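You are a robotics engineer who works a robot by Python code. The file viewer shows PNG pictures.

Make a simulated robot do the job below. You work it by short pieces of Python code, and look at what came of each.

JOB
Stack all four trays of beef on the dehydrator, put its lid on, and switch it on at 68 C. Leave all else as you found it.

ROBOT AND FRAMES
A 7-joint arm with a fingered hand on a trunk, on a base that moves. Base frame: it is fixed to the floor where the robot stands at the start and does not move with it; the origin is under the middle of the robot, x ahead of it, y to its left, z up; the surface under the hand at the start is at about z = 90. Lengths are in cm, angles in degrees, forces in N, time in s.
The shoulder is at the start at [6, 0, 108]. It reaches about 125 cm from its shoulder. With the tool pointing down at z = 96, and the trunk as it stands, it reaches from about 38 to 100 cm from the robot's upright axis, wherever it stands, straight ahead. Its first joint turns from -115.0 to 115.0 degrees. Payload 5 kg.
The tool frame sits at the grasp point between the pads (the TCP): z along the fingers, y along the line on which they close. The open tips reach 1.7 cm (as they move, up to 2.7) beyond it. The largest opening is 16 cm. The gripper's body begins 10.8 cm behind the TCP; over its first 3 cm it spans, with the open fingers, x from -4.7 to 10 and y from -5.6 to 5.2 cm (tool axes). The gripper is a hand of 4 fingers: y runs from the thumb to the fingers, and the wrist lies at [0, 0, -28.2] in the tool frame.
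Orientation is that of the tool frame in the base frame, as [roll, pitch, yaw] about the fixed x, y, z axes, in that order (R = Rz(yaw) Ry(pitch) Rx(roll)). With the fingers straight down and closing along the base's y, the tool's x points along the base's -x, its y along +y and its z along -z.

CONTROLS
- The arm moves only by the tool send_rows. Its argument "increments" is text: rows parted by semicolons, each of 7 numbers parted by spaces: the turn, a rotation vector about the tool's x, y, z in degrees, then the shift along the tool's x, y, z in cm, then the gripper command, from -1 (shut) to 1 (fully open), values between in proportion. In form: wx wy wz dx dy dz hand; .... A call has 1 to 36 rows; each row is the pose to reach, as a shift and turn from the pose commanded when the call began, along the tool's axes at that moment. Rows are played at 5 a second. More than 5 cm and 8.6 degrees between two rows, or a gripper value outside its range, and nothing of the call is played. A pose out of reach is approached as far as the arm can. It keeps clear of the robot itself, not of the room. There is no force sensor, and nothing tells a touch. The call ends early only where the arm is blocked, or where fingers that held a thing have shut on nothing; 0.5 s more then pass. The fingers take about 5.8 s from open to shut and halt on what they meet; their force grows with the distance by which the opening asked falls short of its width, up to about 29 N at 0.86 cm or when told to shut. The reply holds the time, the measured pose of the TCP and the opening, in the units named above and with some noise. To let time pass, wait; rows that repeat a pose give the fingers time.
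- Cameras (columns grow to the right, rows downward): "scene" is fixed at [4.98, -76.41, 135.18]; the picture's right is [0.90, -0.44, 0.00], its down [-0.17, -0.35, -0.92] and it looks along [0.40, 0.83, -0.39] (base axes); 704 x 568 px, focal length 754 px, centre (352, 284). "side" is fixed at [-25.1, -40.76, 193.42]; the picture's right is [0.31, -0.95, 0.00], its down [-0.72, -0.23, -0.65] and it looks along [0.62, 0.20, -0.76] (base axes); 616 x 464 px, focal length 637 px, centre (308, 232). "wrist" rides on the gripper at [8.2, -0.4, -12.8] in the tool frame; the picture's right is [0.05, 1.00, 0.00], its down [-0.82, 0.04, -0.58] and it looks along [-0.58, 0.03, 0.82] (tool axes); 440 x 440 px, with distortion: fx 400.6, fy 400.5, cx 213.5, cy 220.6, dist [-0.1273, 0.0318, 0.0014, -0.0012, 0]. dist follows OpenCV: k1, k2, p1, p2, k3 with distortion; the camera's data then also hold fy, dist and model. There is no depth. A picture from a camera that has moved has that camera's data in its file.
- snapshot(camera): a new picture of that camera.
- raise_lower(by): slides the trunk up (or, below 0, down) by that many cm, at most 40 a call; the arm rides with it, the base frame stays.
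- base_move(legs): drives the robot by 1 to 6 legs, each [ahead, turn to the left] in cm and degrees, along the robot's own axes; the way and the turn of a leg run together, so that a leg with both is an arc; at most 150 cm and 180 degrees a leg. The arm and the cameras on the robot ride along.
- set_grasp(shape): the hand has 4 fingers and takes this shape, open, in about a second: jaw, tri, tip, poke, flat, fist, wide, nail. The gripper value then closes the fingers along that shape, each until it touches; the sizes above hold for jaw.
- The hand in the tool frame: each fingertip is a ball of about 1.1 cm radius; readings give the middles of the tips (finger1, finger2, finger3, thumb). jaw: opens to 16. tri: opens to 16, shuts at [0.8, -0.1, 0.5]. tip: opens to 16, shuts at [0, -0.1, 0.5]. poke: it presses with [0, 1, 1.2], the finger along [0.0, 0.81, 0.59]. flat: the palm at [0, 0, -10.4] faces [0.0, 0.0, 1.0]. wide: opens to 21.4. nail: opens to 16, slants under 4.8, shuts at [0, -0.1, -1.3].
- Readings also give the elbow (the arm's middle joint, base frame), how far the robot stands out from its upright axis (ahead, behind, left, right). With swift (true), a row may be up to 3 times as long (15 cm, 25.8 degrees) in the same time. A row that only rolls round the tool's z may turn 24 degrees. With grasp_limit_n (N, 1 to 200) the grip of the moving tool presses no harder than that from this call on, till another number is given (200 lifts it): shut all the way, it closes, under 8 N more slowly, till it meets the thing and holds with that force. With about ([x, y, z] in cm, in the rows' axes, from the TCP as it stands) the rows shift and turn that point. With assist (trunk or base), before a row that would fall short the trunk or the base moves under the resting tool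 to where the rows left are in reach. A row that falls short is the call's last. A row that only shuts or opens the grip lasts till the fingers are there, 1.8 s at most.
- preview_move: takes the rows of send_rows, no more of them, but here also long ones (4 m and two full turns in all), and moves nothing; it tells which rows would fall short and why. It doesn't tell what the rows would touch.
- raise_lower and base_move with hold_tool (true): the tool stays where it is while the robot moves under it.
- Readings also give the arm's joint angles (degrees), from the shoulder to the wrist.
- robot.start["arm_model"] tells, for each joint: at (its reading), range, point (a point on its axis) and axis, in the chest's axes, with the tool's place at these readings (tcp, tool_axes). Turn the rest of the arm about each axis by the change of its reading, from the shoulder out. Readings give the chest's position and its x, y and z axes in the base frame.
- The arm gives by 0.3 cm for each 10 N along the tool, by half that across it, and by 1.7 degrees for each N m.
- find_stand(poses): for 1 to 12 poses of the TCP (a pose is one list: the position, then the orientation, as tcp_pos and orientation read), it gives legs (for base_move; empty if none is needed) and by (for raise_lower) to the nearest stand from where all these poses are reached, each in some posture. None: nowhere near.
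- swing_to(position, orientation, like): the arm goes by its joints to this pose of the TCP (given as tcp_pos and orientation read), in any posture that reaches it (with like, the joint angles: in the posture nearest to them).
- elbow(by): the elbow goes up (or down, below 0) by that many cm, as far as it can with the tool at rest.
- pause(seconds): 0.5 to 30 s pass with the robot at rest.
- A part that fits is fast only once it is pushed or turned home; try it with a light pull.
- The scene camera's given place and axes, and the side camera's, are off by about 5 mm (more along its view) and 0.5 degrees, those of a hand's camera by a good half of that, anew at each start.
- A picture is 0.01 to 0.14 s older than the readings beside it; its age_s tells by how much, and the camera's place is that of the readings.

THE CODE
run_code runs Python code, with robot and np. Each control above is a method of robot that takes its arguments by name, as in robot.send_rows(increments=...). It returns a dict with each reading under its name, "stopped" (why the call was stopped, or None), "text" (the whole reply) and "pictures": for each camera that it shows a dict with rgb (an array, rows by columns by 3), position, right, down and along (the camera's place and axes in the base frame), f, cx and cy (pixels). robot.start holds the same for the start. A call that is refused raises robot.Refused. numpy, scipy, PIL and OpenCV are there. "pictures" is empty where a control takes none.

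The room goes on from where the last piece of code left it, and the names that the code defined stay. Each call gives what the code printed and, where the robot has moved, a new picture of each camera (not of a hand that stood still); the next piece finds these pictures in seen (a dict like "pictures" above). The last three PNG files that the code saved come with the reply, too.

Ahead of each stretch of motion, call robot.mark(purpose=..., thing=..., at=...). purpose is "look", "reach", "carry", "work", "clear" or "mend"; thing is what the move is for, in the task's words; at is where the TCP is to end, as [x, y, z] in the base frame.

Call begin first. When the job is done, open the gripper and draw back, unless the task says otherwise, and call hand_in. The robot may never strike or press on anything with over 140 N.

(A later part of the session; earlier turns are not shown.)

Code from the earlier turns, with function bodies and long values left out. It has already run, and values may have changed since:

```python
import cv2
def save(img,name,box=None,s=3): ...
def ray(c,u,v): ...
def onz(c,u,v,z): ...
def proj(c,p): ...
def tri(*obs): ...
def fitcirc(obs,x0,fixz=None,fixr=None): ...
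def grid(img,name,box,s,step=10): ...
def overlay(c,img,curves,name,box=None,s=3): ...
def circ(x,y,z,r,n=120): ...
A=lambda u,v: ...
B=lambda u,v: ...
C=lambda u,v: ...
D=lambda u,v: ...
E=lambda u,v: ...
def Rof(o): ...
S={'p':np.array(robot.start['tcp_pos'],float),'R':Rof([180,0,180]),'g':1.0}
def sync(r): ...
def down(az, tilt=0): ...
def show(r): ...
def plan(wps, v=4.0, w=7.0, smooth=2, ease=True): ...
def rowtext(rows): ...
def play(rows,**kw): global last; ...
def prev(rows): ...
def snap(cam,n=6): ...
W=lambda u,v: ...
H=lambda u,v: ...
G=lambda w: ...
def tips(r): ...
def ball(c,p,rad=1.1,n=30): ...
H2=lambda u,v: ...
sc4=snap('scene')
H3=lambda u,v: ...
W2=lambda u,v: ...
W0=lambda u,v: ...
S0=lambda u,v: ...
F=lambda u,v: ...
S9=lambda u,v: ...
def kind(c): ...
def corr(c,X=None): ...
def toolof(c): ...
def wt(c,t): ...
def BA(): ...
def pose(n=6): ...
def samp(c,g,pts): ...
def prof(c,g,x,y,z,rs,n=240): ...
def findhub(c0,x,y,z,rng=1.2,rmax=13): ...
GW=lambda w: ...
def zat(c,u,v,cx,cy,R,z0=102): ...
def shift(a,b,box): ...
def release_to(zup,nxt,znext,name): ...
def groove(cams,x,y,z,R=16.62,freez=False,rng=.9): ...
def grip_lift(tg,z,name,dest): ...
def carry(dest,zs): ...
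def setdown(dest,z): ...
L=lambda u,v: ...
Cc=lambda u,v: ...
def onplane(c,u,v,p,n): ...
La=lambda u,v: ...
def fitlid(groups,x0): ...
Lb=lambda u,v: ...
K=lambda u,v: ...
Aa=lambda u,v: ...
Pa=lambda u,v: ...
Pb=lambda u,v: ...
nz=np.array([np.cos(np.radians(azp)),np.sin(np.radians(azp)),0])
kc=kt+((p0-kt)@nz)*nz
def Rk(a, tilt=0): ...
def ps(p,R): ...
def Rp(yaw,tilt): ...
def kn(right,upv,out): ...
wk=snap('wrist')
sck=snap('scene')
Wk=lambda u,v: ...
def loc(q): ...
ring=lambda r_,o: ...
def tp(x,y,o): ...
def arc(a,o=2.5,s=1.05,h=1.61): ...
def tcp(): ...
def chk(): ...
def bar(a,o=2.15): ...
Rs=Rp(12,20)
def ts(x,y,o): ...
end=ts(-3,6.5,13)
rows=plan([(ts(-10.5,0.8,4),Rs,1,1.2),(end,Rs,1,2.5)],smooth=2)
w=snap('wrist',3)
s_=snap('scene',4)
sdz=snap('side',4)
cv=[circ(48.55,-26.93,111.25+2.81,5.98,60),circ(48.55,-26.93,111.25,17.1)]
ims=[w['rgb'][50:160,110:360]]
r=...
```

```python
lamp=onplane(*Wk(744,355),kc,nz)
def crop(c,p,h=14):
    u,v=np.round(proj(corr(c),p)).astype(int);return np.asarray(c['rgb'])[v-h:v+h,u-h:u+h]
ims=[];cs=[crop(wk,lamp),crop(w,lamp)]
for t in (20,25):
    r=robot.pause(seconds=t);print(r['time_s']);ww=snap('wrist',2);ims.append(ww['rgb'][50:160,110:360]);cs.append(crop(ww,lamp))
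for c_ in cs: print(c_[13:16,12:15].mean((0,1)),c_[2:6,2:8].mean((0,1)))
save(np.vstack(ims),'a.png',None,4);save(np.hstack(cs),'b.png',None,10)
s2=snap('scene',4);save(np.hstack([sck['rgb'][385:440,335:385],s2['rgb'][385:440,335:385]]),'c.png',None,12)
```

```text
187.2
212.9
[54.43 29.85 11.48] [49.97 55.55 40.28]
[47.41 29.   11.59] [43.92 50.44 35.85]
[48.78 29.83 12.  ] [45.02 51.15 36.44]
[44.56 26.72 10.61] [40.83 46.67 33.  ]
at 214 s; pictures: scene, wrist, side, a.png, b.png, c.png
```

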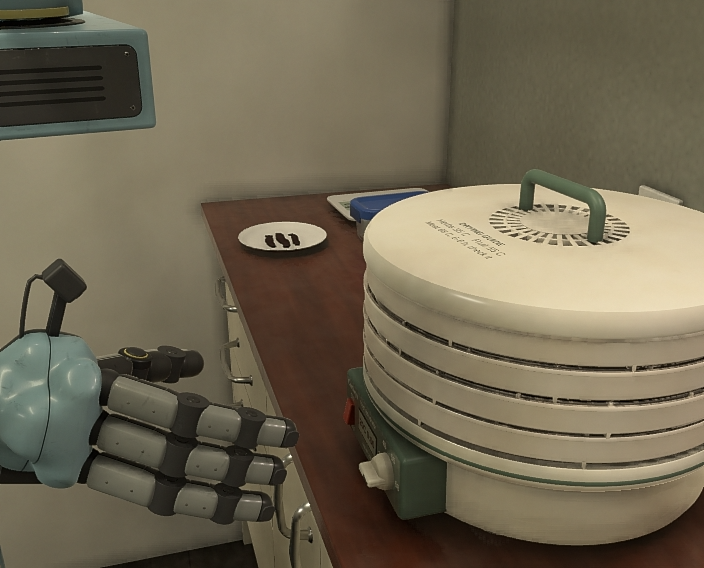

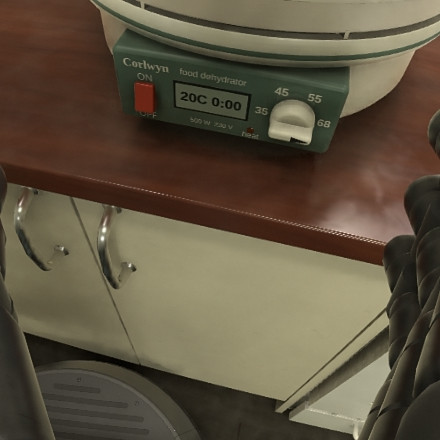

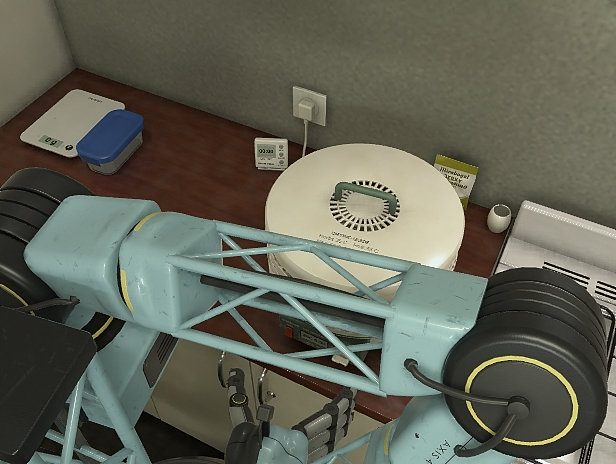

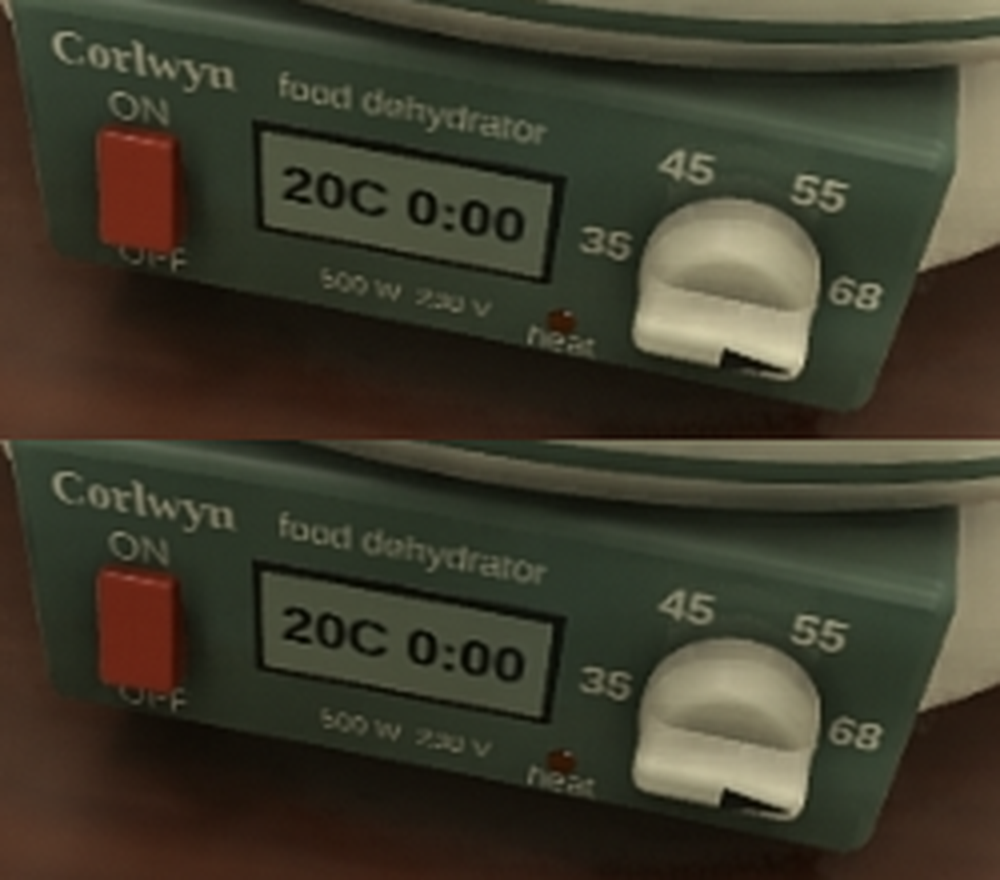

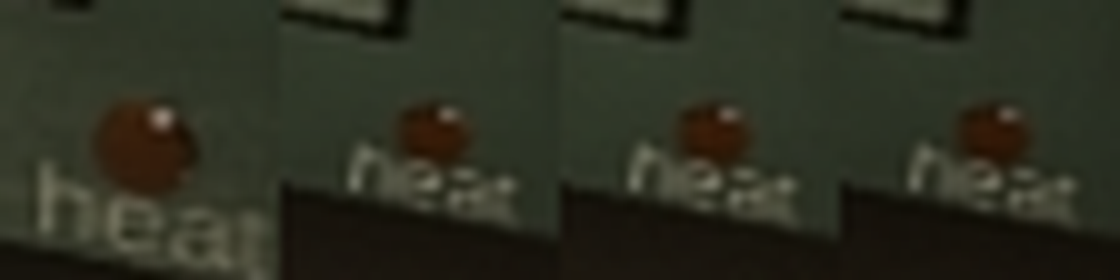

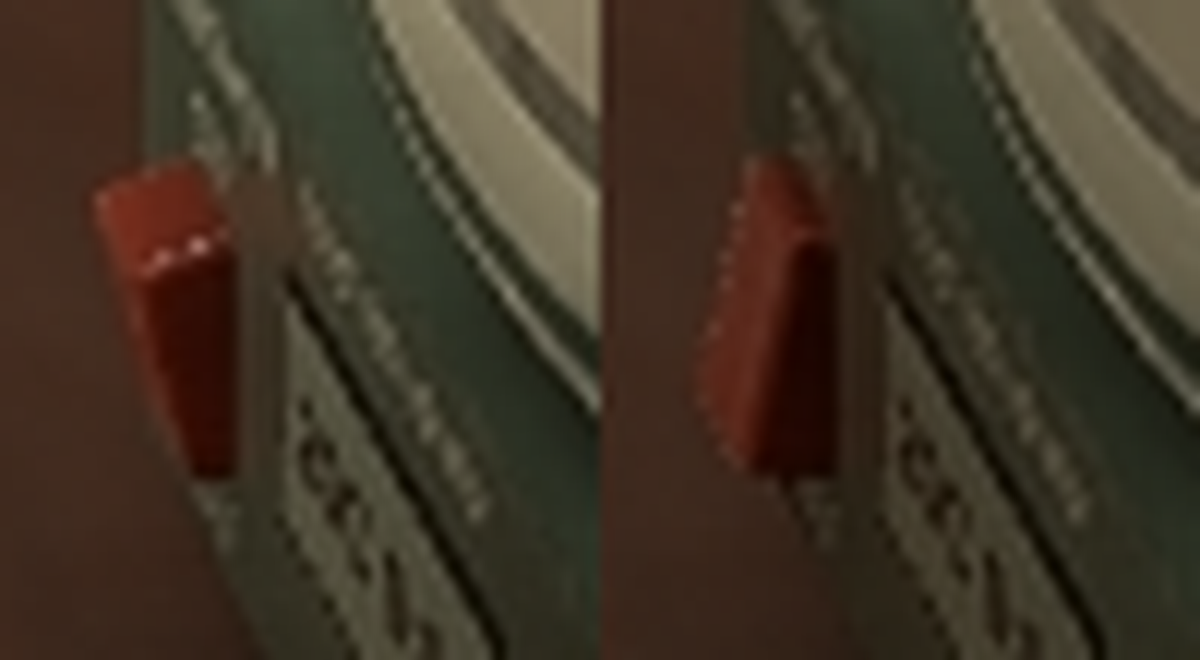

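```python
import time
sd_a=snap('side',6)
save(np.hstack([cv2.resize(sc4['rgb'][170:320,600:704],None,fx=6,fy=6,interpolation=cv2.INTER_CUBIC),cv2.resize(sd_a['rgb'][75:150,280:340],None,fx=12,fy=12,interpolation=cv2.INTER_CUBIC)]).clip(0,255),'b.png',None,1)
ims=[]
for i in range(3):
    r=robot.pause(seconds=30);print(r['time_s']);ww=snap('wrist',2);ims.append(ww['rgb'][50:160,110:360])
print(r['text'])
save(np.vstack(ims),'a.png',None,4)
sd_b=snap('side',6)
a_=sd_a['rgb'].mean(2);b_=sd_b['rgb'].mean(2);d=np.abs(a_/a_.mean()-b_/b_.mean())*a_.mean()
save(np.clip(d*10,0,255),'c.png',None,2)
```

```text
247.6
278.0
308.6
time_s: 308.6
tcp_pos: [17.73, -24.18, 101.43]
orientation: [179.6, -69.9, 3.6]
grip_width: 15.98
shape: jaw
fingertips: [[3.03, 9.1, 0.64], [0.04, 9.08, 0.63], [-3.01, 8.98, 0.6], [0.0, -9.26, 0.49]]
joint angles: [90.7, 76.3, -22.4, 139.1, 82.0, 86.2, -127.5]
elbow: [3.98, -49.42, 149.07]
trunk travel left (down, up): [-76.5, 22.5]
robot x, y, heading: [0.25, 0.42, -0.0]
stands out: [31.0, 31.0, 35.0, 58.0]
chest position: [0.01, 0.02, 140.96]
chest axes: [[1.0, 0.0, 0.0], [0.0, 1.0, 0.0002], [0.0, -0.0002, 1.0]]
at 310 s; pictures: scene, wrist, side, b.png, a.png, c.png
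```

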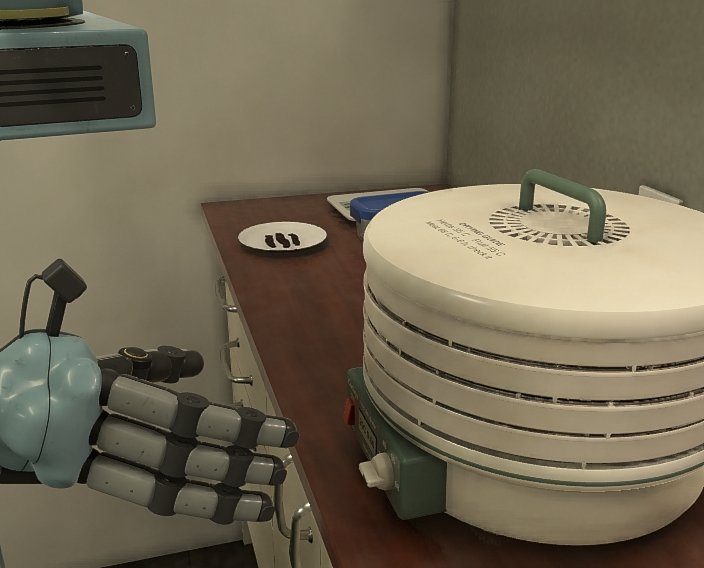

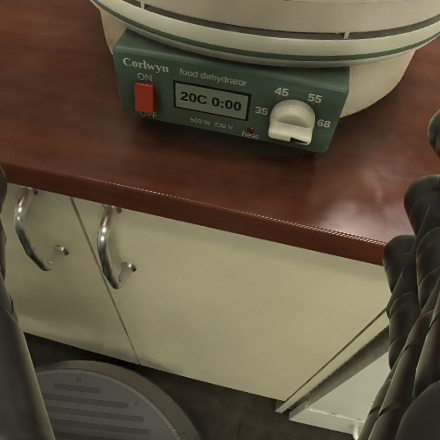

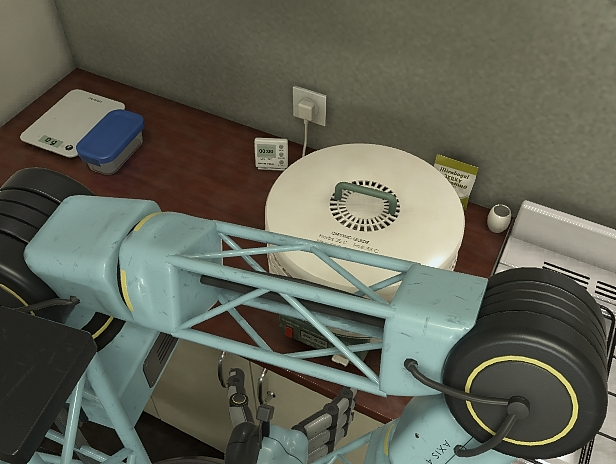

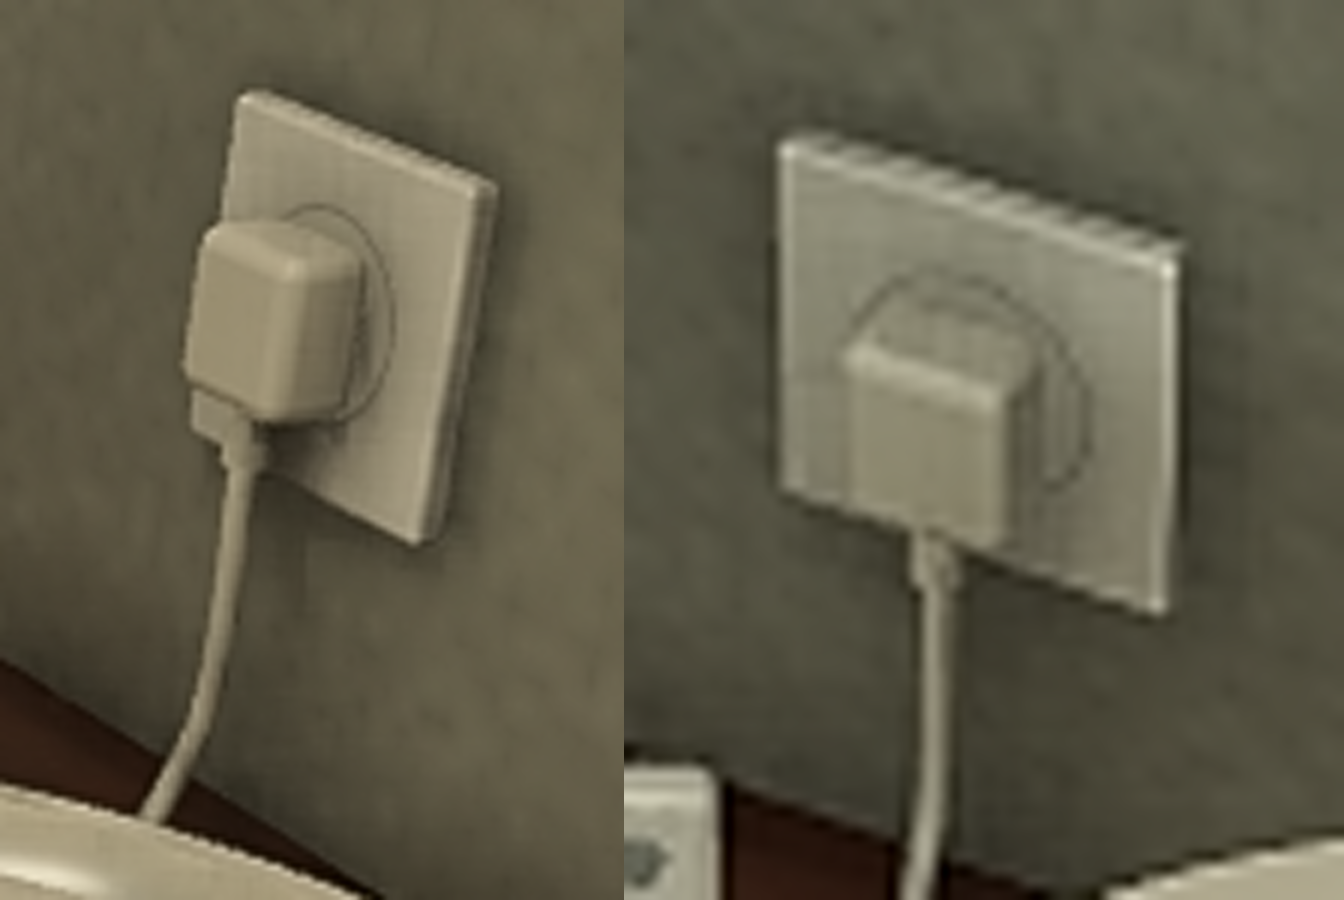

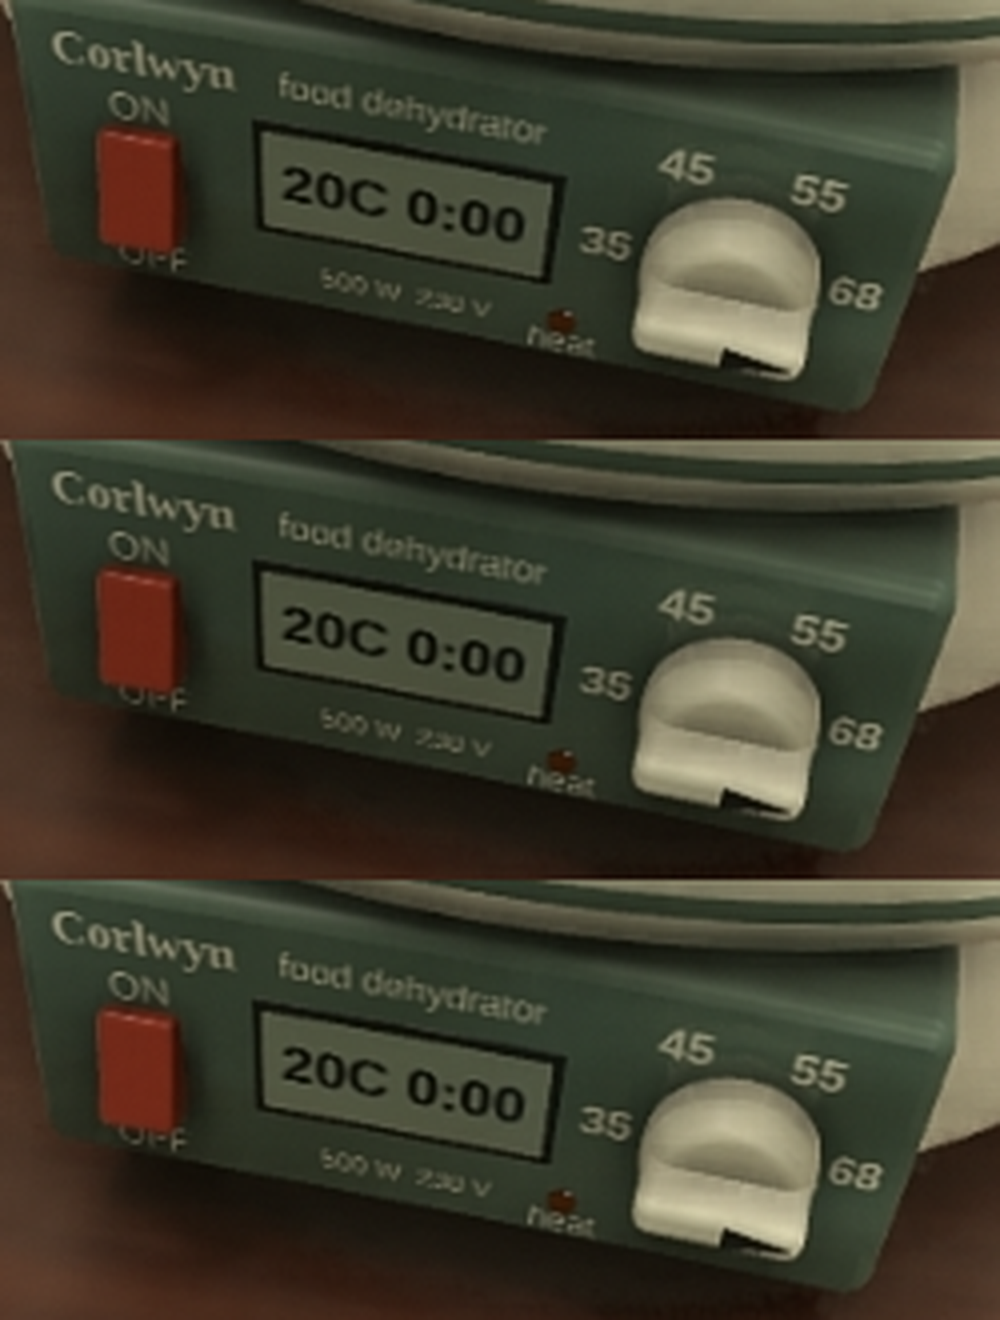

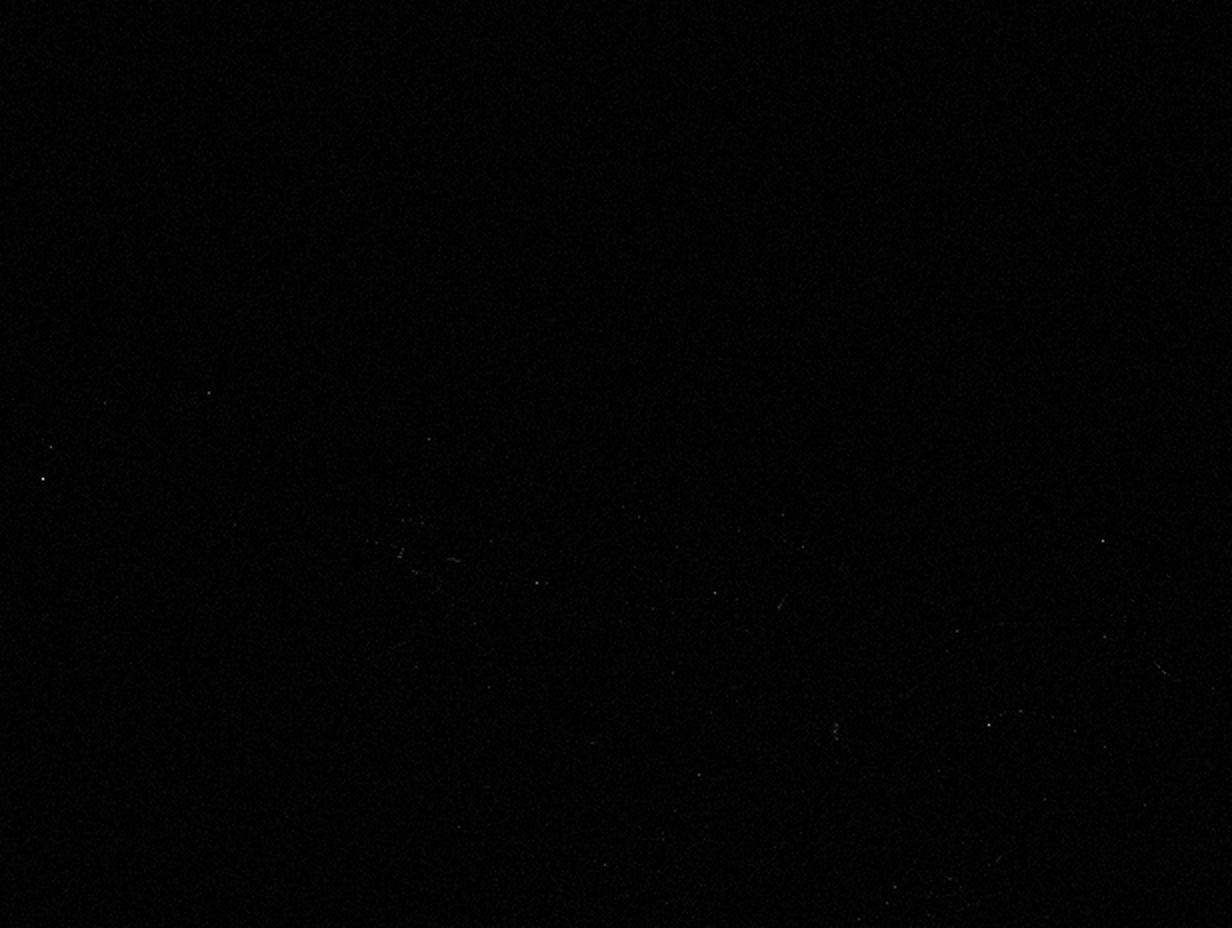

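Request:
hand_in()

```text
Handed in.
```

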